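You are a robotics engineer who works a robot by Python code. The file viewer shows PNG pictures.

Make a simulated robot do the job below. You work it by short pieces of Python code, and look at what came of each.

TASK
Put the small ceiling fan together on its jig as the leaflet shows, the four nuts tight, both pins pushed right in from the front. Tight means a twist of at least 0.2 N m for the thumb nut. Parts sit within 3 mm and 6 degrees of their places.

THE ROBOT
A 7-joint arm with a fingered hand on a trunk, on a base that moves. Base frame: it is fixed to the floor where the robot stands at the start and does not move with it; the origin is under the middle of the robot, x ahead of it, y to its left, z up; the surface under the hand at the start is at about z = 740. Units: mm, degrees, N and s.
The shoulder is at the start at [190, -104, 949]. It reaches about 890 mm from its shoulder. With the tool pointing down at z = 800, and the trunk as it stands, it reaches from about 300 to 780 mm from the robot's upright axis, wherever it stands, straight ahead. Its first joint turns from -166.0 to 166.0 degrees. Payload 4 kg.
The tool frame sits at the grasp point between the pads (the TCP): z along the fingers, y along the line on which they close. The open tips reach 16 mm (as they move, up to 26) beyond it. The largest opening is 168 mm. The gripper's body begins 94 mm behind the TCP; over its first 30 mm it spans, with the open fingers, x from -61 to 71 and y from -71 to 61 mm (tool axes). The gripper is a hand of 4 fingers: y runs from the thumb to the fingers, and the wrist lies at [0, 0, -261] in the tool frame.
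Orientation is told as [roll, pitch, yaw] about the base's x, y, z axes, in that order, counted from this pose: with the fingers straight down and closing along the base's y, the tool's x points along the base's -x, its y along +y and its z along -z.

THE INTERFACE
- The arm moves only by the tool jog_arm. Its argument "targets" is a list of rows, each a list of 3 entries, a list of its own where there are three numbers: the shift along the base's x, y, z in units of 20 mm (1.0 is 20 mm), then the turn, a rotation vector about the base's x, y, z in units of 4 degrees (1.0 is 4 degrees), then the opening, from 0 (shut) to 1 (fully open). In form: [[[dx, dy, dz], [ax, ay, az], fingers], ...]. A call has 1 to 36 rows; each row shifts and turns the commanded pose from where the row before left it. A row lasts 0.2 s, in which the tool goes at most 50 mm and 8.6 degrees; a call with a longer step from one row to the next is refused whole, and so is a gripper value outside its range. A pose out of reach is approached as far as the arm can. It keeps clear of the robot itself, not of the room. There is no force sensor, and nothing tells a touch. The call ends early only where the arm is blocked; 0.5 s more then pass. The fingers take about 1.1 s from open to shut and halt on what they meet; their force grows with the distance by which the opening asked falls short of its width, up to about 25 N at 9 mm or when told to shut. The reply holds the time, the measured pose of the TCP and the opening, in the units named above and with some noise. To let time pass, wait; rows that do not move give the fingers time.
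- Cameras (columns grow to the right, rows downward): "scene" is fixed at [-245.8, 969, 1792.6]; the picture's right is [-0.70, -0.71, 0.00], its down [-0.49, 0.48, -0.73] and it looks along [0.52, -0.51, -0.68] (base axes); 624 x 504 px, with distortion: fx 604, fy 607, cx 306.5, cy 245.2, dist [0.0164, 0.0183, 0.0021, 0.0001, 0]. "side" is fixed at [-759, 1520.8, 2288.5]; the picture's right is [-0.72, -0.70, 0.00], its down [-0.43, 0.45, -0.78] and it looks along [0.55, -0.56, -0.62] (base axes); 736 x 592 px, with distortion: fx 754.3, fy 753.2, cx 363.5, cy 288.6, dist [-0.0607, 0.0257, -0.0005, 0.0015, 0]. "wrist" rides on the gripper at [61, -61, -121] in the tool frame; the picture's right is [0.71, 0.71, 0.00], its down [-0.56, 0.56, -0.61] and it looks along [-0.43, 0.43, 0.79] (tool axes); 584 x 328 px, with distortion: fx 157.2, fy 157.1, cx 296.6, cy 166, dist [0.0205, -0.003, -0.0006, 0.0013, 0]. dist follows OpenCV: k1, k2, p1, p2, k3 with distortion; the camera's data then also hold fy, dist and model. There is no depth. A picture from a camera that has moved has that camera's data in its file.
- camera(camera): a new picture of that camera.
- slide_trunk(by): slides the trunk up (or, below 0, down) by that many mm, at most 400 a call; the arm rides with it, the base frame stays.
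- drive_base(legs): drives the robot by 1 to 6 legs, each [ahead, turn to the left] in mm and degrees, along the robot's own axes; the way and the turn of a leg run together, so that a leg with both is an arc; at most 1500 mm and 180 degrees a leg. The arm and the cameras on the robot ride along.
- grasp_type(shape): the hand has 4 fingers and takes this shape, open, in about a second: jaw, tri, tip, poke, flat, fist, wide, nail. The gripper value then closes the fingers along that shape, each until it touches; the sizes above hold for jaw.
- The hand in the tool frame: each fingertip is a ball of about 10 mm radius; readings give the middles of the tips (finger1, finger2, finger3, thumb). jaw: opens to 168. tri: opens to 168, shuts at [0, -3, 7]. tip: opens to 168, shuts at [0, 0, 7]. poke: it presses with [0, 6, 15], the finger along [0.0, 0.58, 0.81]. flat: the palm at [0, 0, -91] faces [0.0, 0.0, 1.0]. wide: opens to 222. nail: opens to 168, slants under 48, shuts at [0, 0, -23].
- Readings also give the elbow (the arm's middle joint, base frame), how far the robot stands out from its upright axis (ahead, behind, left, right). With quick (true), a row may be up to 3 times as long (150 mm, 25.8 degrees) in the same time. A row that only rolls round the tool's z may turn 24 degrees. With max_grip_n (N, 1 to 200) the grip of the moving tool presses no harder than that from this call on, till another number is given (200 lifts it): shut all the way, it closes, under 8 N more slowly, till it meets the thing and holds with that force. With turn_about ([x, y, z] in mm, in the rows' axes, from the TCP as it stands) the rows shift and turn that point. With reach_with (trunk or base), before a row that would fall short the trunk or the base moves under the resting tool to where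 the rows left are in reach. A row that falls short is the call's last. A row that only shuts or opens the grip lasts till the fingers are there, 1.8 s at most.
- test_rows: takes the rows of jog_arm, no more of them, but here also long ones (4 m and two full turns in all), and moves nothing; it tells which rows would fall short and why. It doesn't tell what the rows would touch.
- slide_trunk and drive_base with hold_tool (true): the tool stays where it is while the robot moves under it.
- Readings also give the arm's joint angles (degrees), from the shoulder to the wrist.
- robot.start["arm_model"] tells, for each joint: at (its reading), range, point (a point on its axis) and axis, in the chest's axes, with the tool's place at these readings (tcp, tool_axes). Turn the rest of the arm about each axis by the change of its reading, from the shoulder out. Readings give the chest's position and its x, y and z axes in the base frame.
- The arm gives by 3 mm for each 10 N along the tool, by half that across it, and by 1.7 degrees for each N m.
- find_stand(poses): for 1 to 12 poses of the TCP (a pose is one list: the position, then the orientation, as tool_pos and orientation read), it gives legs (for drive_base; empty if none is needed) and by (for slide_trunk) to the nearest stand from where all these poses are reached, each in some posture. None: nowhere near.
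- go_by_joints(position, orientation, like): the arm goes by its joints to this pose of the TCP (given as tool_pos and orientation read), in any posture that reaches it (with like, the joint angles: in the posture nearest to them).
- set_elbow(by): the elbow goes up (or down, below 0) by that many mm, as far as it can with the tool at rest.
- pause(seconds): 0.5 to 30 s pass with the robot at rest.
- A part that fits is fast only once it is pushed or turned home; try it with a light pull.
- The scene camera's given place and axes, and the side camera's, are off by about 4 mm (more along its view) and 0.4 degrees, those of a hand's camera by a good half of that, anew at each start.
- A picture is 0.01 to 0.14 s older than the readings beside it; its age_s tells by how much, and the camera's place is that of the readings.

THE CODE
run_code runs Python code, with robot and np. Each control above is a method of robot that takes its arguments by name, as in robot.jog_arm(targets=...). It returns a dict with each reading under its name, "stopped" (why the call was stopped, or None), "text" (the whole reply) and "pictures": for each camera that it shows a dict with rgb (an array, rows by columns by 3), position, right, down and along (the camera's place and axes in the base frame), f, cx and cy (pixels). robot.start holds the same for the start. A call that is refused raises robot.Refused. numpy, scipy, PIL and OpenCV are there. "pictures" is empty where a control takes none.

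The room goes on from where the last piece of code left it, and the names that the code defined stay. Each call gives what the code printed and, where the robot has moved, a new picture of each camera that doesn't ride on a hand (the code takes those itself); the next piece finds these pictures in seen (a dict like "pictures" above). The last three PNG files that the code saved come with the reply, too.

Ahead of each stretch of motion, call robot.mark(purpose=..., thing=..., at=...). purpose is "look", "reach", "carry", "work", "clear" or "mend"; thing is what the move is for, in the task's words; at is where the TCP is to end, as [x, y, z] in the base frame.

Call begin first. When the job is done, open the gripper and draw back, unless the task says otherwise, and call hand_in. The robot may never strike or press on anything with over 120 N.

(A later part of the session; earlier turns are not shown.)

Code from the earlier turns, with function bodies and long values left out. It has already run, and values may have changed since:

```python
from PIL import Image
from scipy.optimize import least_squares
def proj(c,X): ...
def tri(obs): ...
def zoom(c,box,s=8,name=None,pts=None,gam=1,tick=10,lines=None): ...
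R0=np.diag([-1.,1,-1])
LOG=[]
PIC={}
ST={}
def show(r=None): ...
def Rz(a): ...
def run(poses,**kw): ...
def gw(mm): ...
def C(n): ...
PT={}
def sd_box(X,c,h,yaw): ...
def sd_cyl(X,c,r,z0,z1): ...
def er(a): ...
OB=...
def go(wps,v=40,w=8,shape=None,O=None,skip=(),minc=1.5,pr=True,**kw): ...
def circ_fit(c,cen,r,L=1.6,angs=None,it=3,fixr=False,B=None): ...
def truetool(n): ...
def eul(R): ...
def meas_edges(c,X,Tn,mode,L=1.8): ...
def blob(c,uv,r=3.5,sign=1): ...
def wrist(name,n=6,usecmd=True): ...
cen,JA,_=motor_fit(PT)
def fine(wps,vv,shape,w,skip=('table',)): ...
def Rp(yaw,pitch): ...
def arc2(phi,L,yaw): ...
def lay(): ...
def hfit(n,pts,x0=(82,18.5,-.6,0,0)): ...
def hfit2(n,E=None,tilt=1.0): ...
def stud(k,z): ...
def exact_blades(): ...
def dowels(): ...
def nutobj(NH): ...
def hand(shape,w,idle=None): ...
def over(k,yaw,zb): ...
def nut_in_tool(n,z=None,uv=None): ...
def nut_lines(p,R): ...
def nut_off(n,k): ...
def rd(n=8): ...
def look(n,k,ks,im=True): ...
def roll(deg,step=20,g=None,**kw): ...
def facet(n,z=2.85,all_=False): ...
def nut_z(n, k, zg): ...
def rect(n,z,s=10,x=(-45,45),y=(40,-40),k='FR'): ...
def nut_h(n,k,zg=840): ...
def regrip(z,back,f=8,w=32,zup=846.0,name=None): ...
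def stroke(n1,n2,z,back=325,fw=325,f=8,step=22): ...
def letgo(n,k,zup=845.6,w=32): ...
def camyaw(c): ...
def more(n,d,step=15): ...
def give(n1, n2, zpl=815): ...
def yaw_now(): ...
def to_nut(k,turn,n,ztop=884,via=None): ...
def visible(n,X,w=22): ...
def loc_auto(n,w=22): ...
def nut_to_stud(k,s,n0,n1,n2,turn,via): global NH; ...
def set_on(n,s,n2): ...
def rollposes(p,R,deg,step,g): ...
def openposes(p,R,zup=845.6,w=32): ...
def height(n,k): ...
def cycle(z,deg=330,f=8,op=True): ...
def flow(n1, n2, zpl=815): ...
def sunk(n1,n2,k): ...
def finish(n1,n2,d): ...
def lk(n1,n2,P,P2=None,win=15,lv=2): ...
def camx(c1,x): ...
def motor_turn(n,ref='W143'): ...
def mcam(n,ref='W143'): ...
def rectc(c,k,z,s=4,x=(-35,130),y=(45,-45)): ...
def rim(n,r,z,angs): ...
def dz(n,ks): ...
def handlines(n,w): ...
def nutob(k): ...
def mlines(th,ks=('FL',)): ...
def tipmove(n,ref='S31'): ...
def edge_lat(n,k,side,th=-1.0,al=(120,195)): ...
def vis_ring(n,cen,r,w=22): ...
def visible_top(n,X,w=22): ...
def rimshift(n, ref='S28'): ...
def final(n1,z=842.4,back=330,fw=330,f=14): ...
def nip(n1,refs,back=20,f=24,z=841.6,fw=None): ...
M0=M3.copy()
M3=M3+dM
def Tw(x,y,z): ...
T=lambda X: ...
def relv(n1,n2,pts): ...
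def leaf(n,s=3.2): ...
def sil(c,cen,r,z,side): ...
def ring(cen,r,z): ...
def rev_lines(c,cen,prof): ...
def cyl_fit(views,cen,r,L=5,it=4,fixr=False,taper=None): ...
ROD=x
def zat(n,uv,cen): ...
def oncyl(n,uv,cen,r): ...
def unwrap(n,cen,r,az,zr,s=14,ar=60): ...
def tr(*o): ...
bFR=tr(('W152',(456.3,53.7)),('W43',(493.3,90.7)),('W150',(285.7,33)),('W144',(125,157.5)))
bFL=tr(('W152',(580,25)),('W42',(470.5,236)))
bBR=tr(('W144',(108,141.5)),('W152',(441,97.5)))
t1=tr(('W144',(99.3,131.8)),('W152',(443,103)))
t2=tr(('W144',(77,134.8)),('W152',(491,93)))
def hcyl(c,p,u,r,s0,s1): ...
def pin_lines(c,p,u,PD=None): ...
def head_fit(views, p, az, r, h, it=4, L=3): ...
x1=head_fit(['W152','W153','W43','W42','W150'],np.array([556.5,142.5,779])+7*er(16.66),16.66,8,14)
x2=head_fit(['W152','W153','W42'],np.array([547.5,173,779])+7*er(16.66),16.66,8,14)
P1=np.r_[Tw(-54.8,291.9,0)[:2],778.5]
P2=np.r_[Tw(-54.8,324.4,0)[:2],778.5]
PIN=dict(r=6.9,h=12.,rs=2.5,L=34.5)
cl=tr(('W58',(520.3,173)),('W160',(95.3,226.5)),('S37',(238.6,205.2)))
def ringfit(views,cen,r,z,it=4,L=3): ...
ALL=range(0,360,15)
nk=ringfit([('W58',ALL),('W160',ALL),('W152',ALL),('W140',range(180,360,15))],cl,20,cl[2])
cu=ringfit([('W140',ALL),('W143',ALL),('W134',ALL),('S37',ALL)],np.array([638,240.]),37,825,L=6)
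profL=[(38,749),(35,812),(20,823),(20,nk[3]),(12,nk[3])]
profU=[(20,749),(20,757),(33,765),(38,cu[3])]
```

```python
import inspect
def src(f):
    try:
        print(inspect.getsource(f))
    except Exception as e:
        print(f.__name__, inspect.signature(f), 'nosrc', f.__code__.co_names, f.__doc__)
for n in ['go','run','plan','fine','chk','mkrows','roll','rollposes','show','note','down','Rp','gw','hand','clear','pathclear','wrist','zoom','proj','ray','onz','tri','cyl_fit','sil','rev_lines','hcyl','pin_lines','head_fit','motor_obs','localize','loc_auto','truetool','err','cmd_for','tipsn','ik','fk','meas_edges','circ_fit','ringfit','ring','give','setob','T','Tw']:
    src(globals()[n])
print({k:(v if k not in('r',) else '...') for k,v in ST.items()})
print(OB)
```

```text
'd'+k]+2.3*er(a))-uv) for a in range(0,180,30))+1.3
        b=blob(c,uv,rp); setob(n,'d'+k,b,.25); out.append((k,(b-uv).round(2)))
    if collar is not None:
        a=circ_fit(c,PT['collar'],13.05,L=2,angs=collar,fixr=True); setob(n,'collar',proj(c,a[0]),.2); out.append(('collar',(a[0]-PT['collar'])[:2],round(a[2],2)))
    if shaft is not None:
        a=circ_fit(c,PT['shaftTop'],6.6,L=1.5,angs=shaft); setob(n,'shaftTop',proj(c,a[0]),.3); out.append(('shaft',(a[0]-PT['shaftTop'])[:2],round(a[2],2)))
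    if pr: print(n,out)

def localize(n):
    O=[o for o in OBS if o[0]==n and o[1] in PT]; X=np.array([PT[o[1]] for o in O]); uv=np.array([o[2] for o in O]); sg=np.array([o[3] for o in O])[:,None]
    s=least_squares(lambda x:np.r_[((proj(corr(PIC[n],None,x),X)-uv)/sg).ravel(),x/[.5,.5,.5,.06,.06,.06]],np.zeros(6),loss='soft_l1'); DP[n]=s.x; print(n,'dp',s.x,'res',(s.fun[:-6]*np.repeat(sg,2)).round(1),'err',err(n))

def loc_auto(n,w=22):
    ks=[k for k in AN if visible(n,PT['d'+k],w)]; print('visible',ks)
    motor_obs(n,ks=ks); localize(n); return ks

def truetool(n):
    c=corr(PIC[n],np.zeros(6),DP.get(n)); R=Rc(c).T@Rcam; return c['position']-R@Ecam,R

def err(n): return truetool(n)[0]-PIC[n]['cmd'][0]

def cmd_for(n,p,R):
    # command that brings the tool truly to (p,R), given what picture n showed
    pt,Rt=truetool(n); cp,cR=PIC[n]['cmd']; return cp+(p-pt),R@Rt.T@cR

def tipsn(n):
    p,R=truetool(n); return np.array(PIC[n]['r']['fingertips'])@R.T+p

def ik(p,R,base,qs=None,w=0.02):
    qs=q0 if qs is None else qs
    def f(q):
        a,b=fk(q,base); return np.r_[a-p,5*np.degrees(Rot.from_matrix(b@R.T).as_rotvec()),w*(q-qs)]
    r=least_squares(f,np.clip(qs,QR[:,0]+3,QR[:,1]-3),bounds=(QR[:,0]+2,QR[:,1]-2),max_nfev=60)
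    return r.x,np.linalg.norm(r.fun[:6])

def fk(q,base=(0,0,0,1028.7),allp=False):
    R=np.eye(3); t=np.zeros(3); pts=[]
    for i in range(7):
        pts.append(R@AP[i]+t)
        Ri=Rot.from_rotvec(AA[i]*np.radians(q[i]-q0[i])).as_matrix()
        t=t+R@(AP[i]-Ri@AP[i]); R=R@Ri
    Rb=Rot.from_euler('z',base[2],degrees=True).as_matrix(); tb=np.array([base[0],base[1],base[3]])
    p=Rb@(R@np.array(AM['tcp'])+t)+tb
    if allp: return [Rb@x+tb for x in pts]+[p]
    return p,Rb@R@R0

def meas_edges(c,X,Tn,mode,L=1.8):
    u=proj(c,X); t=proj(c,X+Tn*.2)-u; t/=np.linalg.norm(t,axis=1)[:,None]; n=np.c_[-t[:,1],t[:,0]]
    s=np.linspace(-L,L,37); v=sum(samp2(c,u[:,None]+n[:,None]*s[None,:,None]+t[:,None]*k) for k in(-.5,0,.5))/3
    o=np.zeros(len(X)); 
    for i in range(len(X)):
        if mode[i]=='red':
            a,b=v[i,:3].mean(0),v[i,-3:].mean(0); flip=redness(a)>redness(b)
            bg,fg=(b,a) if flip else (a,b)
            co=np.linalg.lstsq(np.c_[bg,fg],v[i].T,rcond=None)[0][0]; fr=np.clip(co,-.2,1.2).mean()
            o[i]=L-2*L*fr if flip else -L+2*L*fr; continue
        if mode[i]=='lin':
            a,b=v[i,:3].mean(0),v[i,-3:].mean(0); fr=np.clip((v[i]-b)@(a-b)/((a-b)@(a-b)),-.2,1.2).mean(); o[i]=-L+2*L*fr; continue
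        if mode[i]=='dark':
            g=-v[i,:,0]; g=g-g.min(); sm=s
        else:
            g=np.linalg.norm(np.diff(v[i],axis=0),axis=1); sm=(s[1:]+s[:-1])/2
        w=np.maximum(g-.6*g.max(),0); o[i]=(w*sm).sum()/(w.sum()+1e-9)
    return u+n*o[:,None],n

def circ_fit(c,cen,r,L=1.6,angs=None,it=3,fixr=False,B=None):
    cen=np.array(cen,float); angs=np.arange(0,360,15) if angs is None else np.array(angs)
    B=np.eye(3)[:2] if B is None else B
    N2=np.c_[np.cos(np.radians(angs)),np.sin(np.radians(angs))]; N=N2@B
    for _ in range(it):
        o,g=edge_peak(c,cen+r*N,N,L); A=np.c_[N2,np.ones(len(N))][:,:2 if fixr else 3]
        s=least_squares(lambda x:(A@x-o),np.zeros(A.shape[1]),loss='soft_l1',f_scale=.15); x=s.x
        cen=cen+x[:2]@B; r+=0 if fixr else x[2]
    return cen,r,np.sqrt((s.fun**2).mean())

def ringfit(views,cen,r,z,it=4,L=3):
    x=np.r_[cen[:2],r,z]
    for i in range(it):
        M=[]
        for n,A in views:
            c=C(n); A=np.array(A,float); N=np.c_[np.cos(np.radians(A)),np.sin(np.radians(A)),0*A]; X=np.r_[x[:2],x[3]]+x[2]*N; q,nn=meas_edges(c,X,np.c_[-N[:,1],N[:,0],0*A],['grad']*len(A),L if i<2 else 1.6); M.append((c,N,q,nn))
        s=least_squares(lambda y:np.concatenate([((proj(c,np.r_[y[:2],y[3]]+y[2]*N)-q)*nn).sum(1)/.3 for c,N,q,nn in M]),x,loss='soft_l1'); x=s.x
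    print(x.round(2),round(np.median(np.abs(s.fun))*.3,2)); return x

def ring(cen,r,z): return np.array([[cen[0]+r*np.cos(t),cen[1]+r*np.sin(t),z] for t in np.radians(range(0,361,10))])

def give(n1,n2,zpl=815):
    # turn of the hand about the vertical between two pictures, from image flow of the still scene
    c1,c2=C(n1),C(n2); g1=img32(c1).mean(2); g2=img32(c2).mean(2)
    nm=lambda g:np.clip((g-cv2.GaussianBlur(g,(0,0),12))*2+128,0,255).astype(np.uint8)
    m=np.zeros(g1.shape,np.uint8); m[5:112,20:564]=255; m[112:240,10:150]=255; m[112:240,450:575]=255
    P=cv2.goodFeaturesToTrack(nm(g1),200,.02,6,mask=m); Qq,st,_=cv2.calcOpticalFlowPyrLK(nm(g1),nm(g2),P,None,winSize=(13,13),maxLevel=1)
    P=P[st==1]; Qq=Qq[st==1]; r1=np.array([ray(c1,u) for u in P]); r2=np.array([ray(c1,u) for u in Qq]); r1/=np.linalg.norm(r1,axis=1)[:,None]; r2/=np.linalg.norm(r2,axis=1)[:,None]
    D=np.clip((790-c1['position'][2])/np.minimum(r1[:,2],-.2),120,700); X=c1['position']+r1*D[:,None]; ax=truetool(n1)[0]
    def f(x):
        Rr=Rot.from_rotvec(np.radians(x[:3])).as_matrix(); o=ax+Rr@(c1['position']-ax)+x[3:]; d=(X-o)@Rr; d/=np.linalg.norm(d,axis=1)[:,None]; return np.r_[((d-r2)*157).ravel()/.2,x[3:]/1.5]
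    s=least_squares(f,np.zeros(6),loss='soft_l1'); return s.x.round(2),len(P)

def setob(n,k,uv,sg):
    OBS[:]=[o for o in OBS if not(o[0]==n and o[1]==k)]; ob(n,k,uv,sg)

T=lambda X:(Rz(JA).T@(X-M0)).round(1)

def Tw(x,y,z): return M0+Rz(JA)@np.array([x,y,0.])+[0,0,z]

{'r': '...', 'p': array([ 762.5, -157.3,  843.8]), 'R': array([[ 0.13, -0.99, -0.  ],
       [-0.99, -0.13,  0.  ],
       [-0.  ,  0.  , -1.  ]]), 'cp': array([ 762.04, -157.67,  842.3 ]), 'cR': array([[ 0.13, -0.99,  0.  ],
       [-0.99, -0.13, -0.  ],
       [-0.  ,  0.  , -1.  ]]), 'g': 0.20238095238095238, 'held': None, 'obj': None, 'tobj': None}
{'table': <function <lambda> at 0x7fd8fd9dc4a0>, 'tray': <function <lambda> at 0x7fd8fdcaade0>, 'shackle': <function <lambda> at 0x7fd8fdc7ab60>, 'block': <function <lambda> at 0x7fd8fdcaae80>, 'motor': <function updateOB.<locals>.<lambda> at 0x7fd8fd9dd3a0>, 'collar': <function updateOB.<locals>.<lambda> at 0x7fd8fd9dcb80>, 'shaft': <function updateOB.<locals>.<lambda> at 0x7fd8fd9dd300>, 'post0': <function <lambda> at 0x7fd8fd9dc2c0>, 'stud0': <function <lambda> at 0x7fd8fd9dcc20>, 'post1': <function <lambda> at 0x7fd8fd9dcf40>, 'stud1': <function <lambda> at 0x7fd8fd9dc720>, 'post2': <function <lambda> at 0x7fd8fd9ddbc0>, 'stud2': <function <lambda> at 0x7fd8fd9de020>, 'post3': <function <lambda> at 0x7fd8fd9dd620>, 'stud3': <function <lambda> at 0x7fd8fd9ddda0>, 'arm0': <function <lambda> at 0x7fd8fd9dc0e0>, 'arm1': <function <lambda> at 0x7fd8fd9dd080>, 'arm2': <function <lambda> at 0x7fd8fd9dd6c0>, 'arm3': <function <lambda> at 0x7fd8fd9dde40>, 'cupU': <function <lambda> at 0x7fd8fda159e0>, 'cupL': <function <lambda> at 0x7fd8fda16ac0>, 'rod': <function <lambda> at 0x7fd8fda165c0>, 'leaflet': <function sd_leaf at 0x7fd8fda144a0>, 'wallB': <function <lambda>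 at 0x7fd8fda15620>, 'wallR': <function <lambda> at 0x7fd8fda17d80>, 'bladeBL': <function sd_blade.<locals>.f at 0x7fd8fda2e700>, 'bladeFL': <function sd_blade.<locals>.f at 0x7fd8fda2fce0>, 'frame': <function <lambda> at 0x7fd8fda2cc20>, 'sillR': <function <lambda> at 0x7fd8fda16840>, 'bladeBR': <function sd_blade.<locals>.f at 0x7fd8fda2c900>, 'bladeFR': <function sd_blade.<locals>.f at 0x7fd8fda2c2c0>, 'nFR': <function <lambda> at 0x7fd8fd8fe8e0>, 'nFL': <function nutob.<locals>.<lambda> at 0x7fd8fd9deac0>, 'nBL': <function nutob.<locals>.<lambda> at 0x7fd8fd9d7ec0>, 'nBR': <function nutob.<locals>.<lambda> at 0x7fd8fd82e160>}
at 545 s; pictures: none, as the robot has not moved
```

```python
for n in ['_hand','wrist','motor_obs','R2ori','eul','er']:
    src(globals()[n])
print(PT); print(PIN,ROD,P1,P2,nk,cu,M0,JA,M3)
print(ST['r'])
print(list(PIC.keys())[-10:])
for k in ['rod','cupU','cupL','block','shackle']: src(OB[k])
Image.fromarray(PIC['S37']['rgb']).resize((1248,1008),Image.BICUBIC).save('a.png')
Image.fromarray(PIC['W174']['rgb']).resize((1168,656),Image.BICUBIC).save('b.png')
```

```text
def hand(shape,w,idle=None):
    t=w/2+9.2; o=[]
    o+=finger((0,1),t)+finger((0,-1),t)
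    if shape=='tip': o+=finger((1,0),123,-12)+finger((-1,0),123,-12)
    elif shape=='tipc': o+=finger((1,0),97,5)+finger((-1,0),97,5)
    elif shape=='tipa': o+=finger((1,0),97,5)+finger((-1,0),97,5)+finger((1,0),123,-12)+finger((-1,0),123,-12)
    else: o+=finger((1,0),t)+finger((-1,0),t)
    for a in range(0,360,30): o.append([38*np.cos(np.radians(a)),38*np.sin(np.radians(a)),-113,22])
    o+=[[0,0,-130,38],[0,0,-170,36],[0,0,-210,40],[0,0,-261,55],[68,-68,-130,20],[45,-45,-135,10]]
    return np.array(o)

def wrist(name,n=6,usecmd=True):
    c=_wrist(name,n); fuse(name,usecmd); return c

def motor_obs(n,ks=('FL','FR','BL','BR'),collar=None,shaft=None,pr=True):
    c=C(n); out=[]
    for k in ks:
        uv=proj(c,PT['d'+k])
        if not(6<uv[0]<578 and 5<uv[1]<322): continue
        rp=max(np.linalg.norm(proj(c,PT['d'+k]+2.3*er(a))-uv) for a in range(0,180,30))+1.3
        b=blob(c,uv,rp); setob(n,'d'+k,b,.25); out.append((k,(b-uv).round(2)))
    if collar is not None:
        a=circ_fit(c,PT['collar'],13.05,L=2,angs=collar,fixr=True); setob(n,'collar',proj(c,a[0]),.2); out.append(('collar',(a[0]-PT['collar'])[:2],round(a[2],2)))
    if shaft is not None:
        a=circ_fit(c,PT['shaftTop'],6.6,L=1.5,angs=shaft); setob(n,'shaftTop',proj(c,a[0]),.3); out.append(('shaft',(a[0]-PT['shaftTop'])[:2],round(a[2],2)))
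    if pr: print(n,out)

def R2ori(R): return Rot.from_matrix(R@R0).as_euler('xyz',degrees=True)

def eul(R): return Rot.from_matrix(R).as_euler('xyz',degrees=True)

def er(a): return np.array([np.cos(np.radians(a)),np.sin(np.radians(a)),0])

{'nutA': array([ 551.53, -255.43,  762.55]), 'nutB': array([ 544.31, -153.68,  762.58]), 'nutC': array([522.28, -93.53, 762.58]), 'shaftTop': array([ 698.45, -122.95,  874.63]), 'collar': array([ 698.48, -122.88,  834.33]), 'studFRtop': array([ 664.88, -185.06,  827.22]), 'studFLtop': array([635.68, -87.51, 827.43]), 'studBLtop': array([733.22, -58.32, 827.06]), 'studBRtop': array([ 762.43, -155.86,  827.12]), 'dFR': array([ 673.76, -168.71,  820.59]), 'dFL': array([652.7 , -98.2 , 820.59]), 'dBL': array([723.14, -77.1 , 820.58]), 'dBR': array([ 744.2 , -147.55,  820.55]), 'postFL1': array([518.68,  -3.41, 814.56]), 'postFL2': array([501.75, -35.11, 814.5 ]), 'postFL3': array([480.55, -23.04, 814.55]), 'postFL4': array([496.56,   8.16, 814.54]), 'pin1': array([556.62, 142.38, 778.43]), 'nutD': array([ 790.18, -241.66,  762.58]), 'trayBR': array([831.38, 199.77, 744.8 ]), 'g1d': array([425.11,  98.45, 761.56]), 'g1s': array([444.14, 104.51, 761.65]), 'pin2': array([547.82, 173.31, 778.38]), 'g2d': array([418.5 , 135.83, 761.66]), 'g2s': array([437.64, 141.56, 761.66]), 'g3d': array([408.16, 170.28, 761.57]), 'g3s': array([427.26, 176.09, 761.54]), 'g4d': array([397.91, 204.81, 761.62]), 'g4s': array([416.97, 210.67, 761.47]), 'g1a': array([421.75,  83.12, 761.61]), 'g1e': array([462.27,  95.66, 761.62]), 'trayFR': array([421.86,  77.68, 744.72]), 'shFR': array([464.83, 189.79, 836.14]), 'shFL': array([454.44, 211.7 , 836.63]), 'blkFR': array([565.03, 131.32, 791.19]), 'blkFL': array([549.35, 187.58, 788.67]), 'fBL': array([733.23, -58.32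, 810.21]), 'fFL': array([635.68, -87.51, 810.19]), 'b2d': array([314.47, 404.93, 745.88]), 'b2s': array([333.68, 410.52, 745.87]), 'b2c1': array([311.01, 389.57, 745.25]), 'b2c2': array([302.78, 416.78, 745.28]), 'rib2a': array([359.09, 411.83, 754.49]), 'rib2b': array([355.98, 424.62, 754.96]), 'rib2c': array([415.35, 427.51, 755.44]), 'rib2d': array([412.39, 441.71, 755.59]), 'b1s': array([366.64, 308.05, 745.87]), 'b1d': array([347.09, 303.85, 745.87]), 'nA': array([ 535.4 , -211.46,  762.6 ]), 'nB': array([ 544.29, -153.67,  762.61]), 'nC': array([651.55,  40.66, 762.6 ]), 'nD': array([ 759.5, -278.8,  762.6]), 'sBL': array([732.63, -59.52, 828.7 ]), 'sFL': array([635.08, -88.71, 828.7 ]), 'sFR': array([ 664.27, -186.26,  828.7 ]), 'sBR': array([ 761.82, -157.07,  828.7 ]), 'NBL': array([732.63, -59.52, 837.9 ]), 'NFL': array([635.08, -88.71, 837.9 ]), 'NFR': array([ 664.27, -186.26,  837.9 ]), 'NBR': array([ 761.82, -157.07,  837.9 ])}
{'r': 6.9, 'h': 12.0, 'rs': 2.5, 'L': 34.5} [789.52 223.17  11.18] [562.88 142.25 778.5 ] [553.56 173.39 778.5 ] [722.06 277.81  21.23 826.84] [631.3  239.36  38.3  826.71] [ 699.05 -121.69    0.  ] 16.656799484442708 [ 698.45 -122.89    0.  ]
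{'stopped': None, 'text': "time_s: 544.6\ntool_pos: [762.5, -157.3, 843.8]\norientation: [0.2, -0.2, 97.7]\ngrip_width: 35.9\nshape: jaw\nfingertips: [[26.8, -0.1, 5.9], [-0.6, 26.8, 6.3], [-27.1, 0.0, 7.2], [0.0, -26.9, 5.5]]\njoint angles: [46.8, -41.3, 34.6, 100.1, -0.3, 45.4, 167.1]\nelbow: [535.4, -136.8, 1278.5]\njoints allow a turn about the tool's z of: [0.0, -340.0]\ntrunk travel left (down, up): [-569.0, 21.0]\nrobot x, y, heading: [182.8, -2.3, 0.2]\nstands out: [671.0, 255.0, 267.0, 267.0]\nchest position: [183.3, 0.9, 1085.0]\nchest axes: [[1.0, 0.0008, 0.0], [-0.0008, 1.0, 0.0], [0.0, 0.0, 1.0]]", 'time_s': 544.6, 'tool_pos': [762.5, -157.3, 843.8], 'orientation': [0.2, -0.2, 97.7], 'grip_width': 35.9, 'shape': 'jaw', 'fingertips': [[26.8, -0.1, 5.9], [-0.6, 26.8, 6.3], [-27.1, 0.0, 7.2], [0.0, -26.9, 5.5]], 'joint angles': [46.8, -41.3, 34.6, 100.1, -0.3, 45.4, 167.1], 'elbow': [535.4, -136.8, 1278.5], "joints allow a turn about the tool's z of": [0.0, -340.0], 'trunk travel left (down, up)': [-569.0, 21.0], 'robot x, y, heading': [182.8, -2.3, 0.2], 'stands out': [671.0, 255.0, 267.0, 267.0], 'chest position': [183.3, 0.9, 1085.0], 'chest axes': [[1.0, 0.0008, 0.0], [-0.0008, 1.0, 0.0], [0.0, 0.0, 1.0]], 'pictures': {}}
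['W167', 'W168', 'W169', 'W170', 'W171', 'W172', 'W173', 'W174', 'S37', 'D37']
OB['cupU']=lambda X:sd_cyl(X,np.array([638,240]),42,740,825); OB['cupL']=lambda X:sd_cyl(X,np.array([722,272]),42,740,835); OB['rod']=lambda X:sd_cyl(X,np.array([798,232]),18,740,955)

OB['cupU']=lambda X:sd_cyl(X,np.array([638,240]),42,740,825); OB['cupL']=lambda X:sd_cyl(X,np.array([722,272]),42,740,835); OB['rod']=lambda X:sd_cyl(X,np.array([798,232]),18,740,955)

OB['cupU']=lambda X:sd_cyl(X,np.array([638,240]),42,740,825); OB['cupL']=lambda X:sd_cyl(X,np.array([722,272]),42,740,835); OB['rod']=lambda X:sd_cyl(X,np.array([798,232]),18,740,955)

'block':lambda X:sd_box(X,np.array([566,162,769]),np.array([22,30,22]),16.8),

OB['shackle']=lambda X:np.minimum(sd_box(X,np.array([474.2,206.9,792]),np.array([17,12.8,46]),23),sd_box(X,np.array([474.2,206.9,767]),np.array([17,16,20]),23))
at 545 s; pictures: a.png, b.png
```

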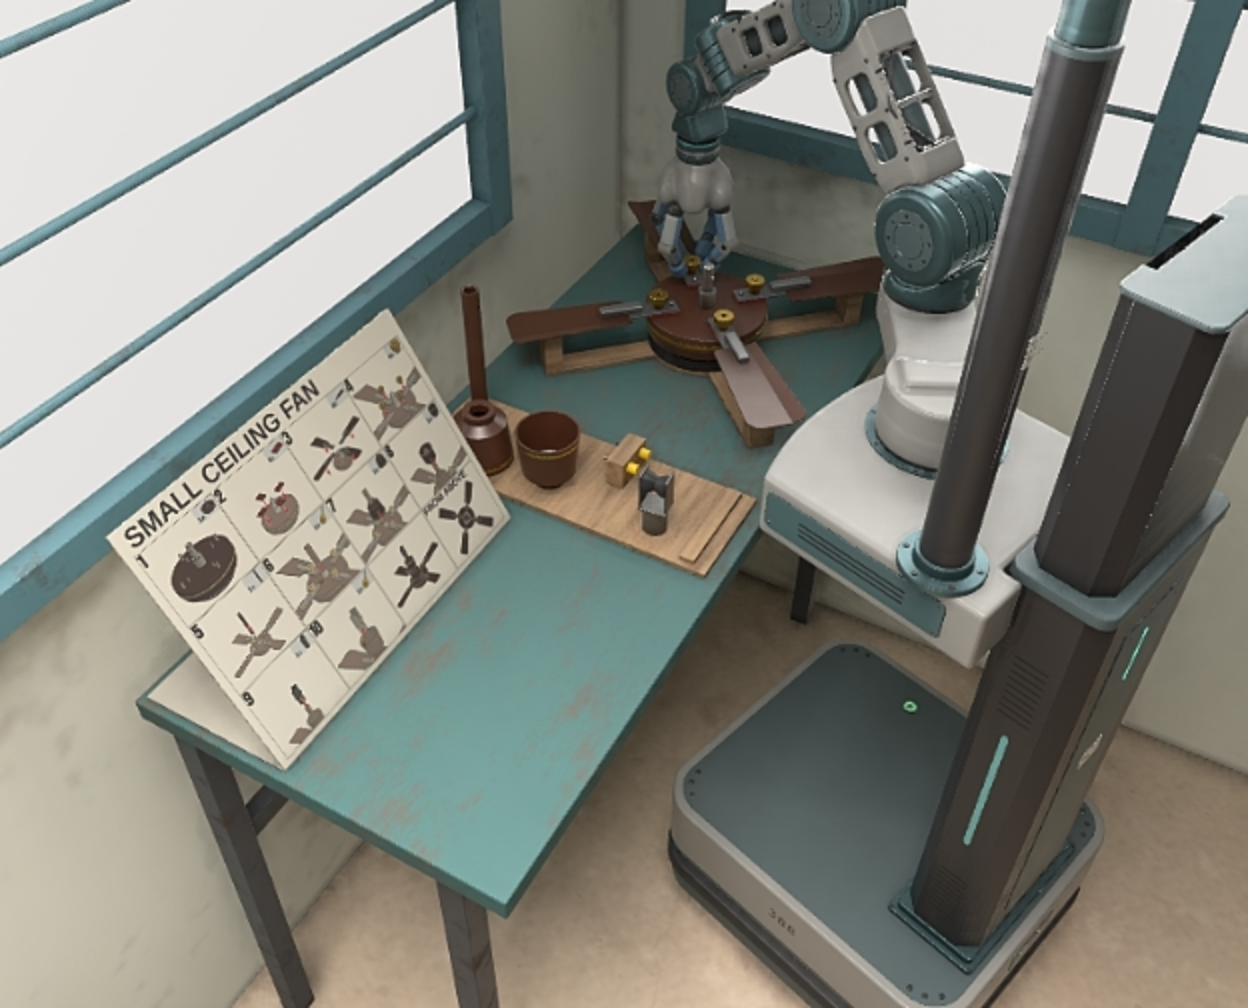

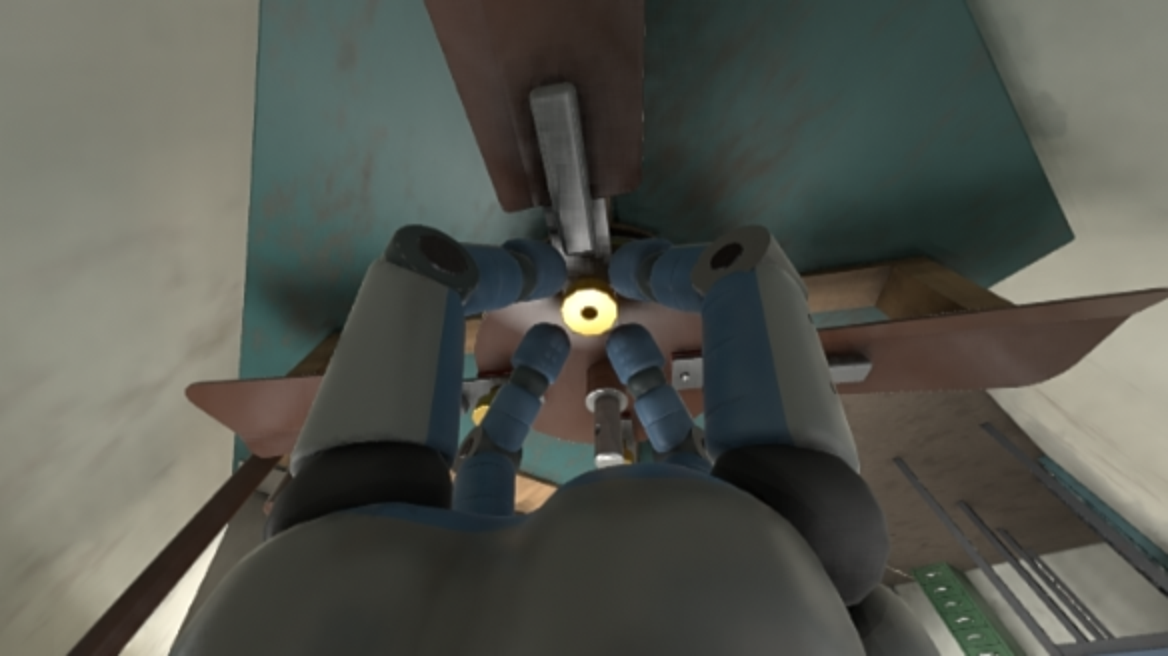

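```python
def sd_rev(X,c,prof):
    # solid of revolution as a stack of cylinders
    return np.min([sd_cyl(X,np.array(c[:2]),r,z0,z1) for r,z0,z1 in prof],0)
RODP=np.array([789.5,223.2]); CL=np.array([722.0,277.3]); CU=np.array([631.3,239.4])
OB['rod']=lambda X:sd_cyl(X,RODP,11.2,740,950)
OB['cupL']=lambda X:sd_rev(X,CL,[(39.5,740,811),(29,811,818),(21.5,818,827)])
OB['cupU']=lambda X:sd_rev(X,CU,[(21.5,740,757),(34,757,770),(40,770,827)])
OB['block']=lambda X:sd_box(X,Tw(-42.4,309,765),np.array([12.4,29.5,24]),JA)
robot.mark(purpose='reach',thing='down rod',at=[789.5,223.2,886])
wp=[((762.04,-157.67,885),12.0,None),((765,-130,935),40.0,gw(38)),((782,150,985),150.0,gw(42)),((789.5,223.2,975),31.6,gw(42))]
print(fine(wp,[25,40,40,40],'jaw',42,skip=('table','nBR')))
r=go(wp,v=[25,40,40,40],w=8.4,max_grip_n=14)
wrist('W175')
zoom(C('W175'),(196,60,396,260),5,'a.png',lines=rev_lines(C('W175'),RODP,[(11.1,749),(11.1,949.7)]),gam=.7)
Image.fromarray(PIC['W175']['rgb']).resize((1168,656),Image.BICUBIC).save('b.png')
```

```text
{'bladeBR': 4.5, 'shaft': 33.8, 'frame': 14.8, 'rod': 12.0}
t 551.0 pos [788.5, 222.5, 975.7] ori [0.0, -0.2, -28.8] w 42.5 stop None
   q [21.3, -57.3, 39.6, 63.2, 0.9, 77.1, -26.1] tips [[30.2, 0.2, 6.4], [-0.3, 29.6, 5.9], [-30.8, 0.0, 7.4], [0.2, -31.5, 5.3]] trunk [-569.0, 21.0]
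   cmd [789.5 223.2 975. ] [  0.    0.  -28.7] meas-cmd [-1.  -0.7  0.7]
at 551 s; pictures: scene, side, a.png, b.png
```

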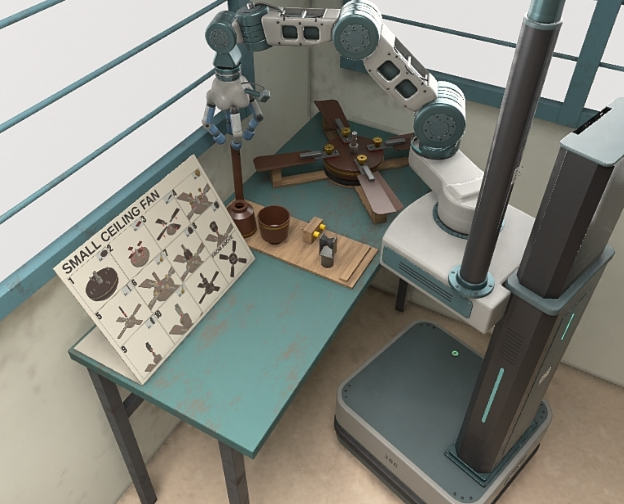

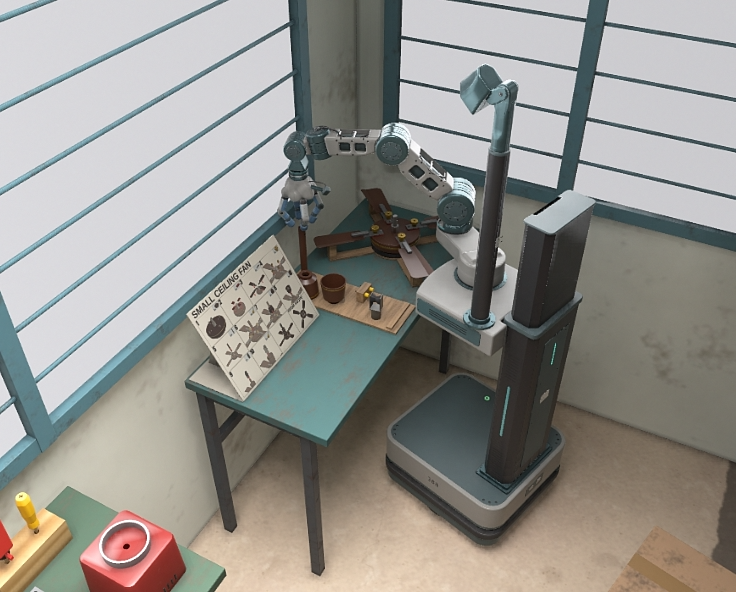

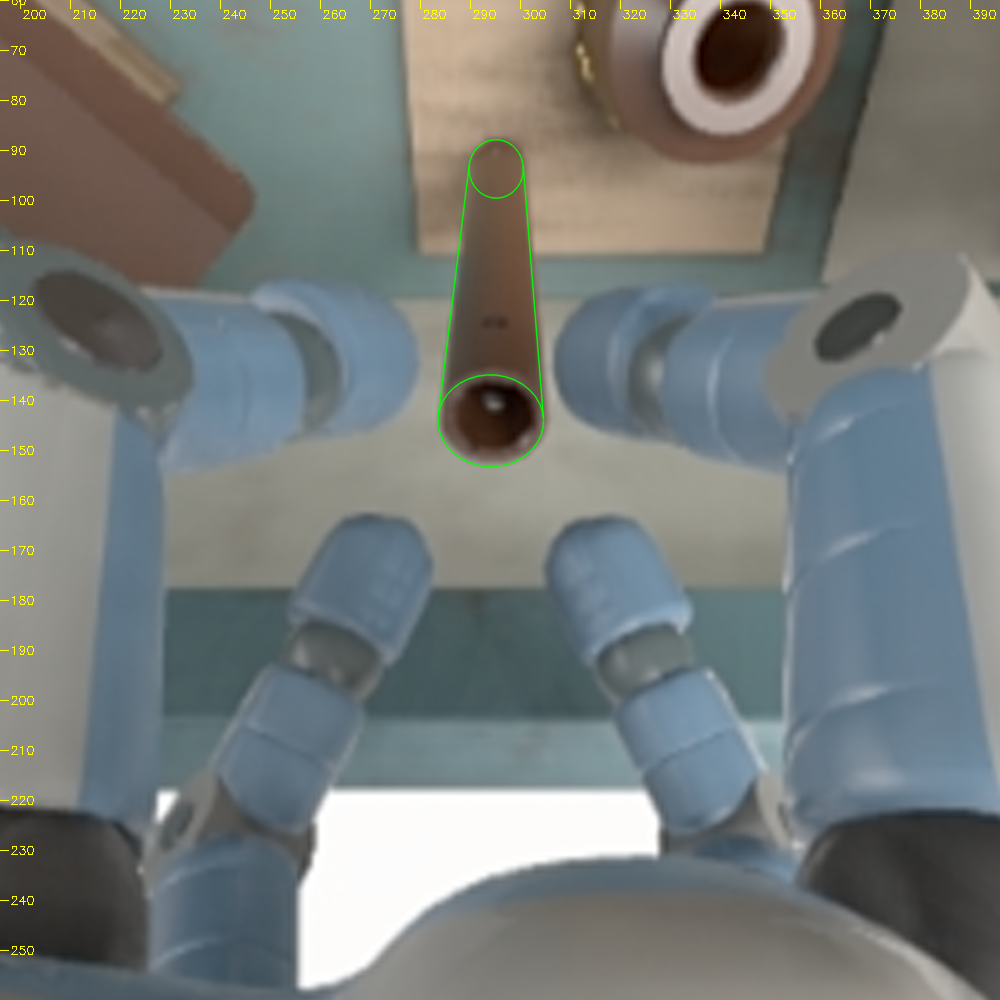

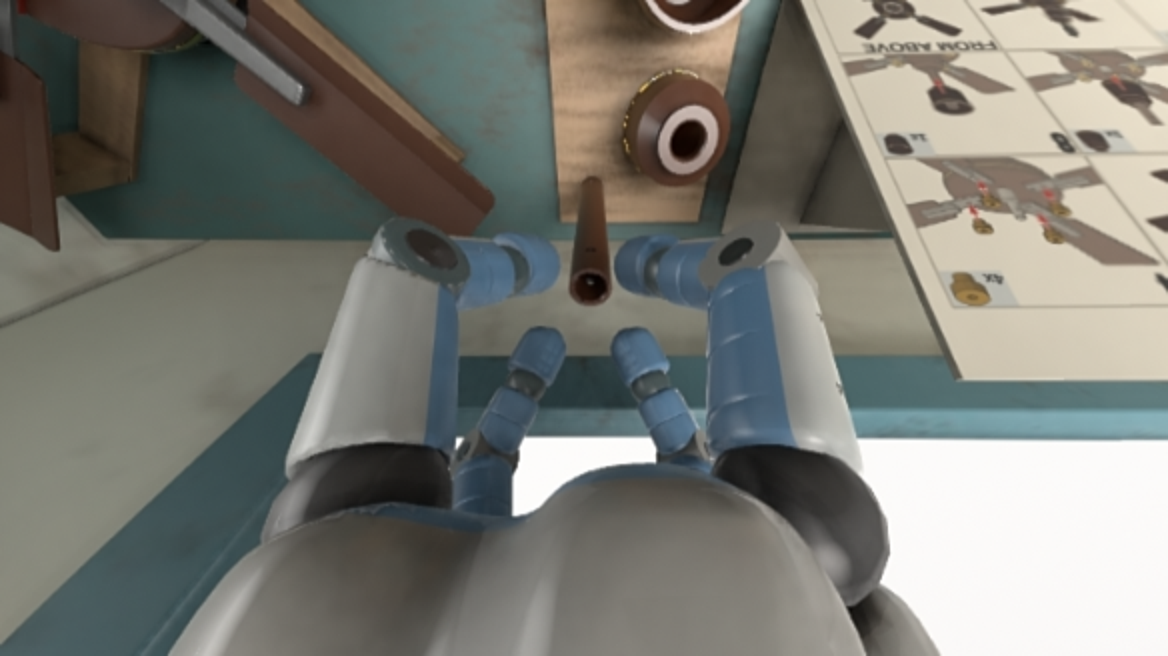

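```python
c=C('W175')
a=circ_fit(c,np.r_[RODP,949.7],11.1,L=1.5,angs=np.arange(16-110,16+111,10)); print(a)
b=circ_fit(c,np.r_[RODP,949.7],8.4,L=1.3); print(b)
print(truetool('W175')[0],eul(truetool('W175')[1]@R0.T))
print(cyl_fit([('W175',[770,790,810,830,850,870,890,910,930])],RODP,11.1,L=2,fixr=True))
zoom(c,(275,110,315,160),20,'a.png',gam=.6)
print(oncyl('W175',blob(c,(295,124.5),3,-1),a[0],11.1))
```

```text
(array([788.18, 223.55, 949.7 ]), np.float64(11.3377831627646), np.float64(0.1403958113168811))
(array([789.81, 223.25, 949.7 ]), np.float64(10.075853485323773), np.float64(0.4426274724264602))
[789.08 222.95 975.73] [  0.02  -0.21 -28.81]
(array([788.32, 223.72,  11.1 ]), np.float64(0.12))
(np.float64(927.5), np.float64(195.6))
at 551 s; pictures: a.png
```

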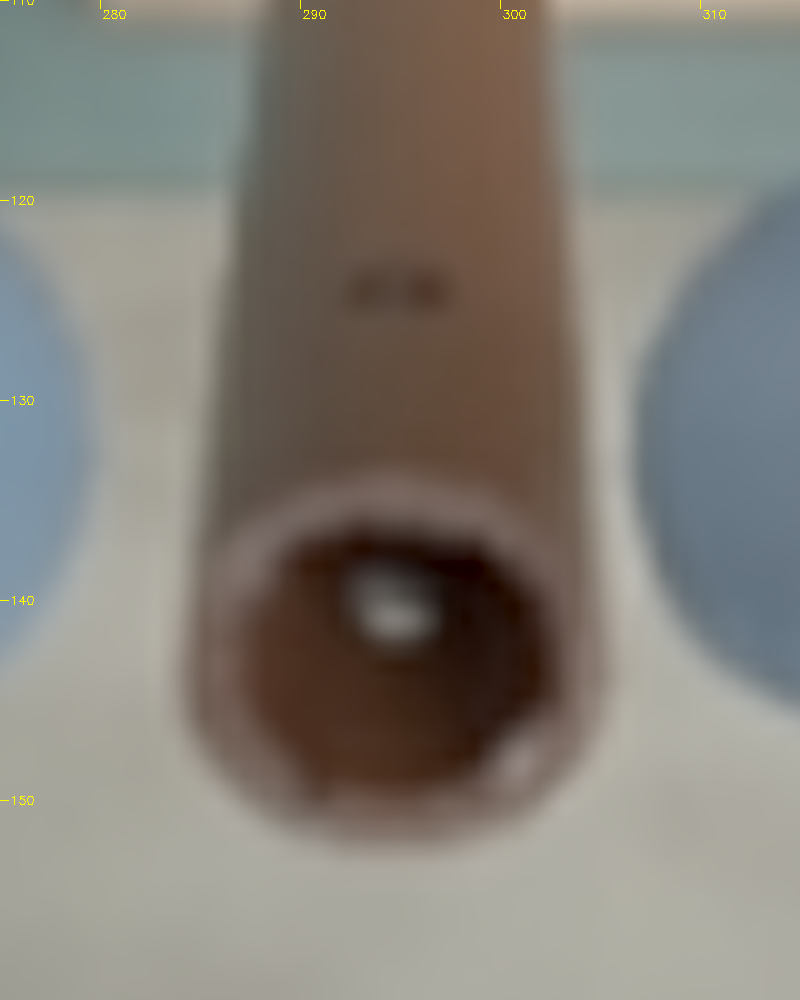

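```python
r=go([((788.8,223.8,945),None,gw(38)),((788.8,223.8,886),None,gw(30))],v=[25,25],pr=False)
wrist('W176')
c=C('W176'); print(truetool('W176')[0])
print(cyl_fit([('W176',[770,790,810,830,850,900,910,920,930,940])],RODP,11.1,L=2,fixr=True))
zoom(c,(236,70,356,240),6,'a.png',lines=rev_lines(c,[788.3,223.6],[(11.1,749),(11.1,949.7)]),gam=.7)
show()
```

```text
[789.07 223.59 885.91]
(array([790. , 222.8,  11.1]), np.float64(0.35))
t 552.5 pos [789.1, 223.1, 886.0] ori [0.0, -0.2, -28.9] w 30.0 stop None
   q [24.8, -61.5, 47.4, 67.9, 0.5, 64.5, -24.8] tips [[20.1, 0.5, 4.5], [0.4, 17.8, 4.2], [-19.1, 0.2, 4.6], [0.4, -22.1, 5.2]] trunk [-569.0, 21.0]
   cmd [788.8 223.8 886. ] [  0.    0.  -28.7] meas-cmd [ 0.3 -0.7  0. ]
at 553 s; pictures: scene, side, a.png
```

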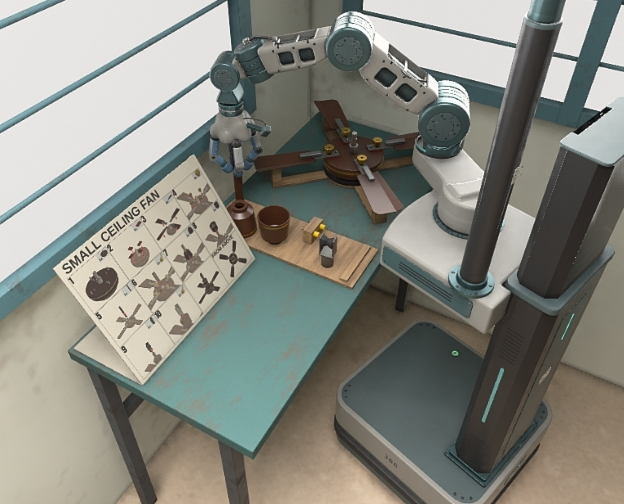

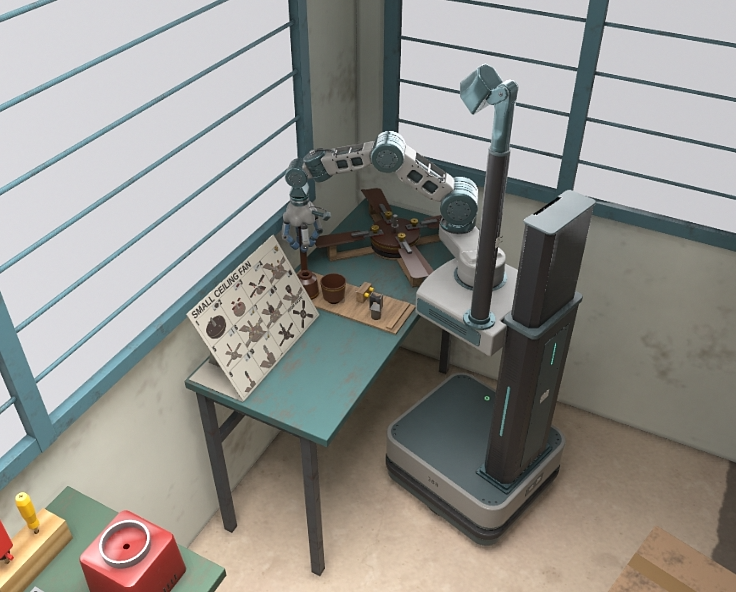

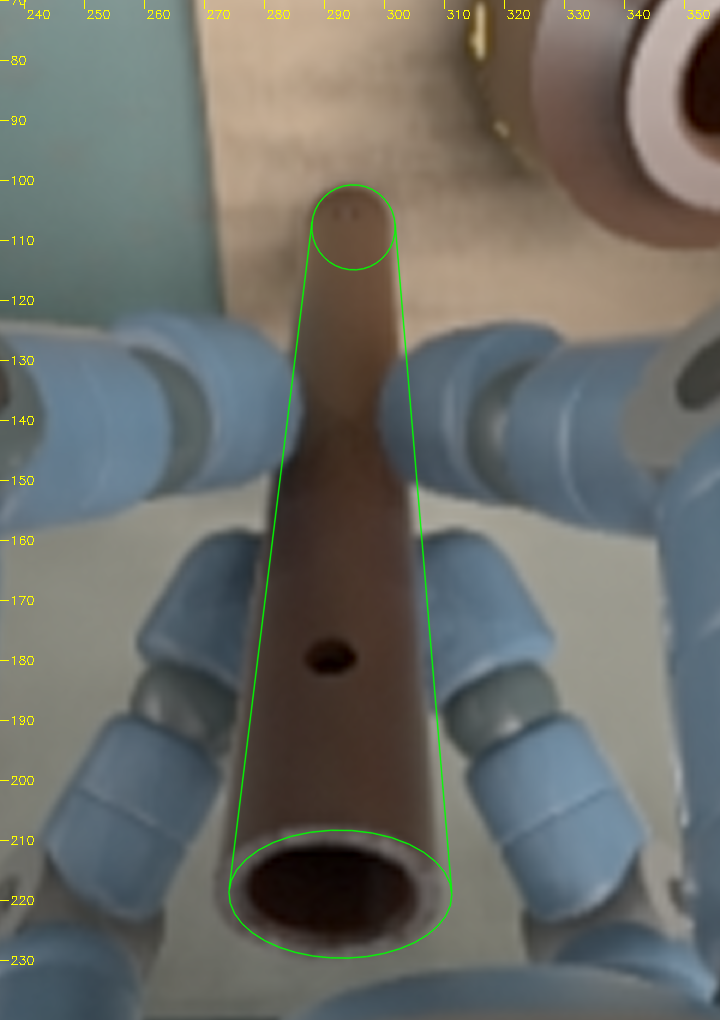

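```python
for i in range(3):
    r=robot.camera(camera='wrist'); print(r['time_s'],r['grip_width'],r['fingertips'],r['tool_pos'])
wrist('W177'); c=C('W177')
zoom(c,(236,70,356,240),6,'a.png',gam=.7)
for L in LOG[-400:]:
    if L['shape']=='jaw' and L['grip_width']<37: print(L['time_s'],L['grip_width'],np.round(np.linalg.norm(np.array(L['fingertips'])[:,:2],axis=1),1),np.array(L['fingertips'])[:,2]) if L['time_s']>500 else None
```

```text
Traceback (most recent call last):
  File "code255", line 2, in <module>
    r=robot.camera(camera='wrist'); print(r['time_s'],r['grip_width'],r['fingertips'],r['tool_pos'])
                                          ~^^^^^^^^^^
KeyError: 'time_s'
at 553 s; pictures: none, as the robot has not moved
```

```python
print(r.keys(), r['text'])
wrist('W177'); c=C('W177')
zoom(c,(236,70,356,240),6,'a.png',gam=.7)
for L in LOG[-60:]:
    if L.get('shape')=='jaw' and L['grip_width']<37: print(L['time_s'],L['grip_width'],np.round(np.linalg.norm(np.array(L['fingertips'])[:,:2],axis=1),1),np.array(L['fingertips'])[:,2])
```

```text
dict_keys(['stopped', 'text', 'taken', 'pictures']) taken
339.2 30.8 [26.7 26.  25.9 27. ] [6.5 6.4 7.1 6.8]
342.6 30.7 [26.7 26.  25.9 27. ] [6.5 6.4 7.1 6.8]
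343.7 20.7 [20.9 20.2 19.1 20.1] [5.8 6.4 7.  6.6]
347.4 21.0 [20.6 19.8 19.  20.1] [6.1 6.6 7.7 6.6]
348.8 30.2 [25.8 24.7 26.  24.6] [7.5 6.7 7.  7.1]
352.3 30.2 [25.8 24.7 26.  24.6] [7.5 6.7 7.  7.1]
353.4 22.8 [18.5 19.2 19.9 18.7] [6.2 5.7 6.1 6.1]
355.6 22.8 [18.5 19.2 19.9 18.7] [6.2 5.7 6.1 6.1]
357.6 23.3 [18.5 19.2 19.9 18.3] [6.2 5.7 6.1 5.1]
359.7 22.4 [18.5 19.2 19.9 19.4] [6.2 5.7 6.1 5.8]
360.7 30.3 [23.  23.7 23.1 22.8] [5.7 5.9 6.3 5.7]
369.5 26.0 [20.2 19.5 19.  20.9] [6.1 5.8 5.4 4.2]
374.2 25.6 [20.2 19.5 19.  20.9] [6.1 5.8 5.4 4.2]
375.8 25.6 [20.2 19.5 19.  20.9] [6.1 5.8 5.4 4.2]
381.1 30.6 [24.5 24.8 24.9 25. ] [6.5 6.8 6.4 6.9]
389.6 31.1 [25.7 25.  25.9 26. ] [5.8 7.3 7.  7.1]
398.0 30.9 [24.9 24.5 24.9 26.2] [7.8 7.1 7.7 7.6]
406.5 32.3 [24.9 25.  24.9 24.6] [7.8 5.9 7.7 6.5]
414.6 22.8 [20.4 18.8 17.9 17.5] [5.4 5.8 6.1 5.3]
416.0 22.3 [20.4 18.8 17.9 19.2] [5.4 5.8 6.1 5.6]
416.9 31.1 [24.9 23.5 22.8 25.4] [6.8 5.8 6.  5.7]
418.1 23.4 [18.8 18.1 21.4 23.5] [6.8 6.  7.9 7.1]
419.0 24.8 [17.9 16.2 21.4 23. ] [6.1 6.1 7.9 5.2]
420.2 32.6 [23.9 21.8 25.4 27.4] [6.9 6.1 7.  6.7]
423.7 0.0 [10.3 10.3  9.6  9.2] [7.9 8.8 7.1 8.2]
425.6 0.0 [10.3 10.3  9.6  9.2] [7.9 8.8 7.1 8.2]
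426.3 0.0 [10.3 10.3  9.6  9.2] [7.9 8.8 7.1 8.2]
430.8 36.6 [28.4 27.6 27.8 27.9] [7.  6.8 7.  7.1]
431.8 36.6 [28.4 27.6 27.8 27.9] [7.  6.8 7.  7.1]
433.0 20.9 [18.8 20.2 19.6 19.2] [5.6 6.8 5.6 5.7]
437.7 20.5 [19.8 20.2 19.6 19.2] [6.5 6.8 5.6 6.4]
439.3 20.5 [19.8 18.5 19.6 19.2] [6.5 6.9 5.6 6.4]
444.6 30.9 [25.5 25.5 25.5 24.8] [6.7 6.4 7.6 7.1]
453.0 32.6 [25.5 26.7 26.2 24.5] [6.7 7.1 6.5 5.3]
461.7 31.5 [24.6 24.2 25.1 25. ] [5.9 5.6 7.2 7.2]
470.3 32.6 [24.6 24.7 25.1 25.5] [5.9 6.1 5.7 5.9]
473.8 32.7 [25.1 24.7 25.1 25.5] [5.6 6.1 5.7 5.9]
479.6 25.2 [20.9 20.8 18.7 19.5] [5.7 5.8 5.  4.9]
483.1 25.8 [19.2 19.9 19.1 17.3] [5.  6.3 4.4 5.5]
484.1 32.0 [23.6 24.1 22.5 21.7] [6.3 5.6 5.7 4.7]
489.0 36.9 [28.6 28.  27.5 27.7] [7.  5.7 7.  6.9]
489.8 36.9 [28.6 28.  27.5 27.7] [7.  5.7 7.  6.9]
491.2 22.6 [19.7 22.3 20.1 19.1] [6.5 5.6 6.4 6.2]
497.3 22.9 [19.7 21.5 19.8 19.1] [6.5 5.4 7.  6.2]
499.0 22.0 [19.2 19.5 17.8 17.2] [4.6 4.6 4.6 6.7]
504.1 30.9 [25.2 25.1 24.3 24.7] [6.5 6.  7.4 6.8]
513.1 32.7 [25.2 25.3 25.2 25.4] [6.5 6.4 5.5 5.7]
522.1 31.3 [25.2 25.6 25.  25.2] [6.5 6.6 6.5 6.8]
522.6 31.8 [25.6 25.6 25.  26. ] [6.  6.6 6.5 7.1]
531.4 31.2 [26.  24.6 25.  24.7] [7.  6.9 6.5 5.9]
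532.0 31.6 [26.  25.3 25.  24.7] [7.  6.9 6.5 5.9]
535.7 31.6 [26.  25.3 25.  24.7] [7.  6.9 6.5 5.9]
541.7 20.6 [16.6 21.9 21.1 17.9] [5.7 7.4 7.  5.1]
542.8 20.4 [18.9 20.3 18.9 18.3] [7.1 7.5 6.2 6.1]
543.6 20.5 [18.9 20.3 18.9 18.3] [7.1 7.5 6.2 6.1]
544.6 35.9 [26.8 26.8 27.1 26.9] [5.9 6.3 7.2 5.5]
552.5 30.0 [20.1 17.8 19.1 22.1] [4.5 4.2 4.6 5.2]
at 553 s; pictures: a.png
```

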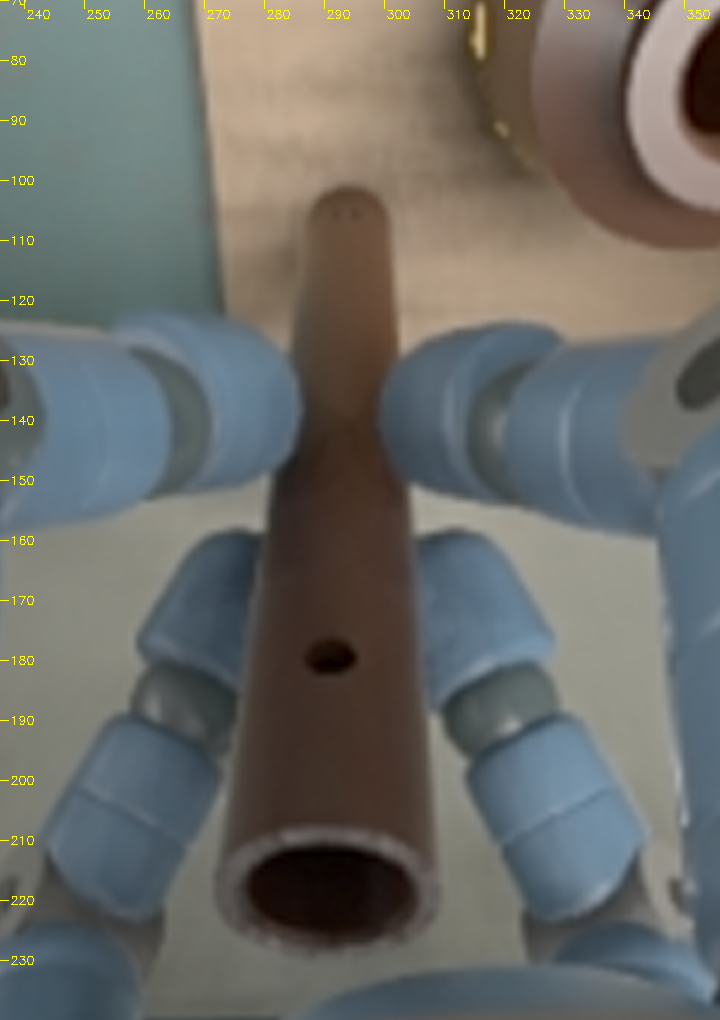

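```python
p=ST['cp'].copy(); R=ST['cR'].copy()
r=run([(p,R,0.0),(p,R,0.0)],max_grip_n=14); show()
wrist('W178'); c=C('W178')
zoom(c,(236,70,356,240),6,'a.png',gam=.7)
```

```text
t 554.3 pos [790.2, 222.9, 885.3] ori [0.1, -0.2, -28.9] w 19.3 stop None
   q [24.8, -61.5, 47.5, 67.9, 0.5, 64.4, -24.8] tips [[16.6, 0.4, 5.7], [0.0, 17.3, 6.6], [-17.7, 0.1, 5.6], [0.2, -16.3, 5.5]] trunk [-569.0, 21.0]
   cmd [788.8 223.8 886. ] [  0.    0.  -28.7] meas-cmd [ 1.4 -0.9 -0.7]
at 554 s; pictures: scene, side, a.png
```

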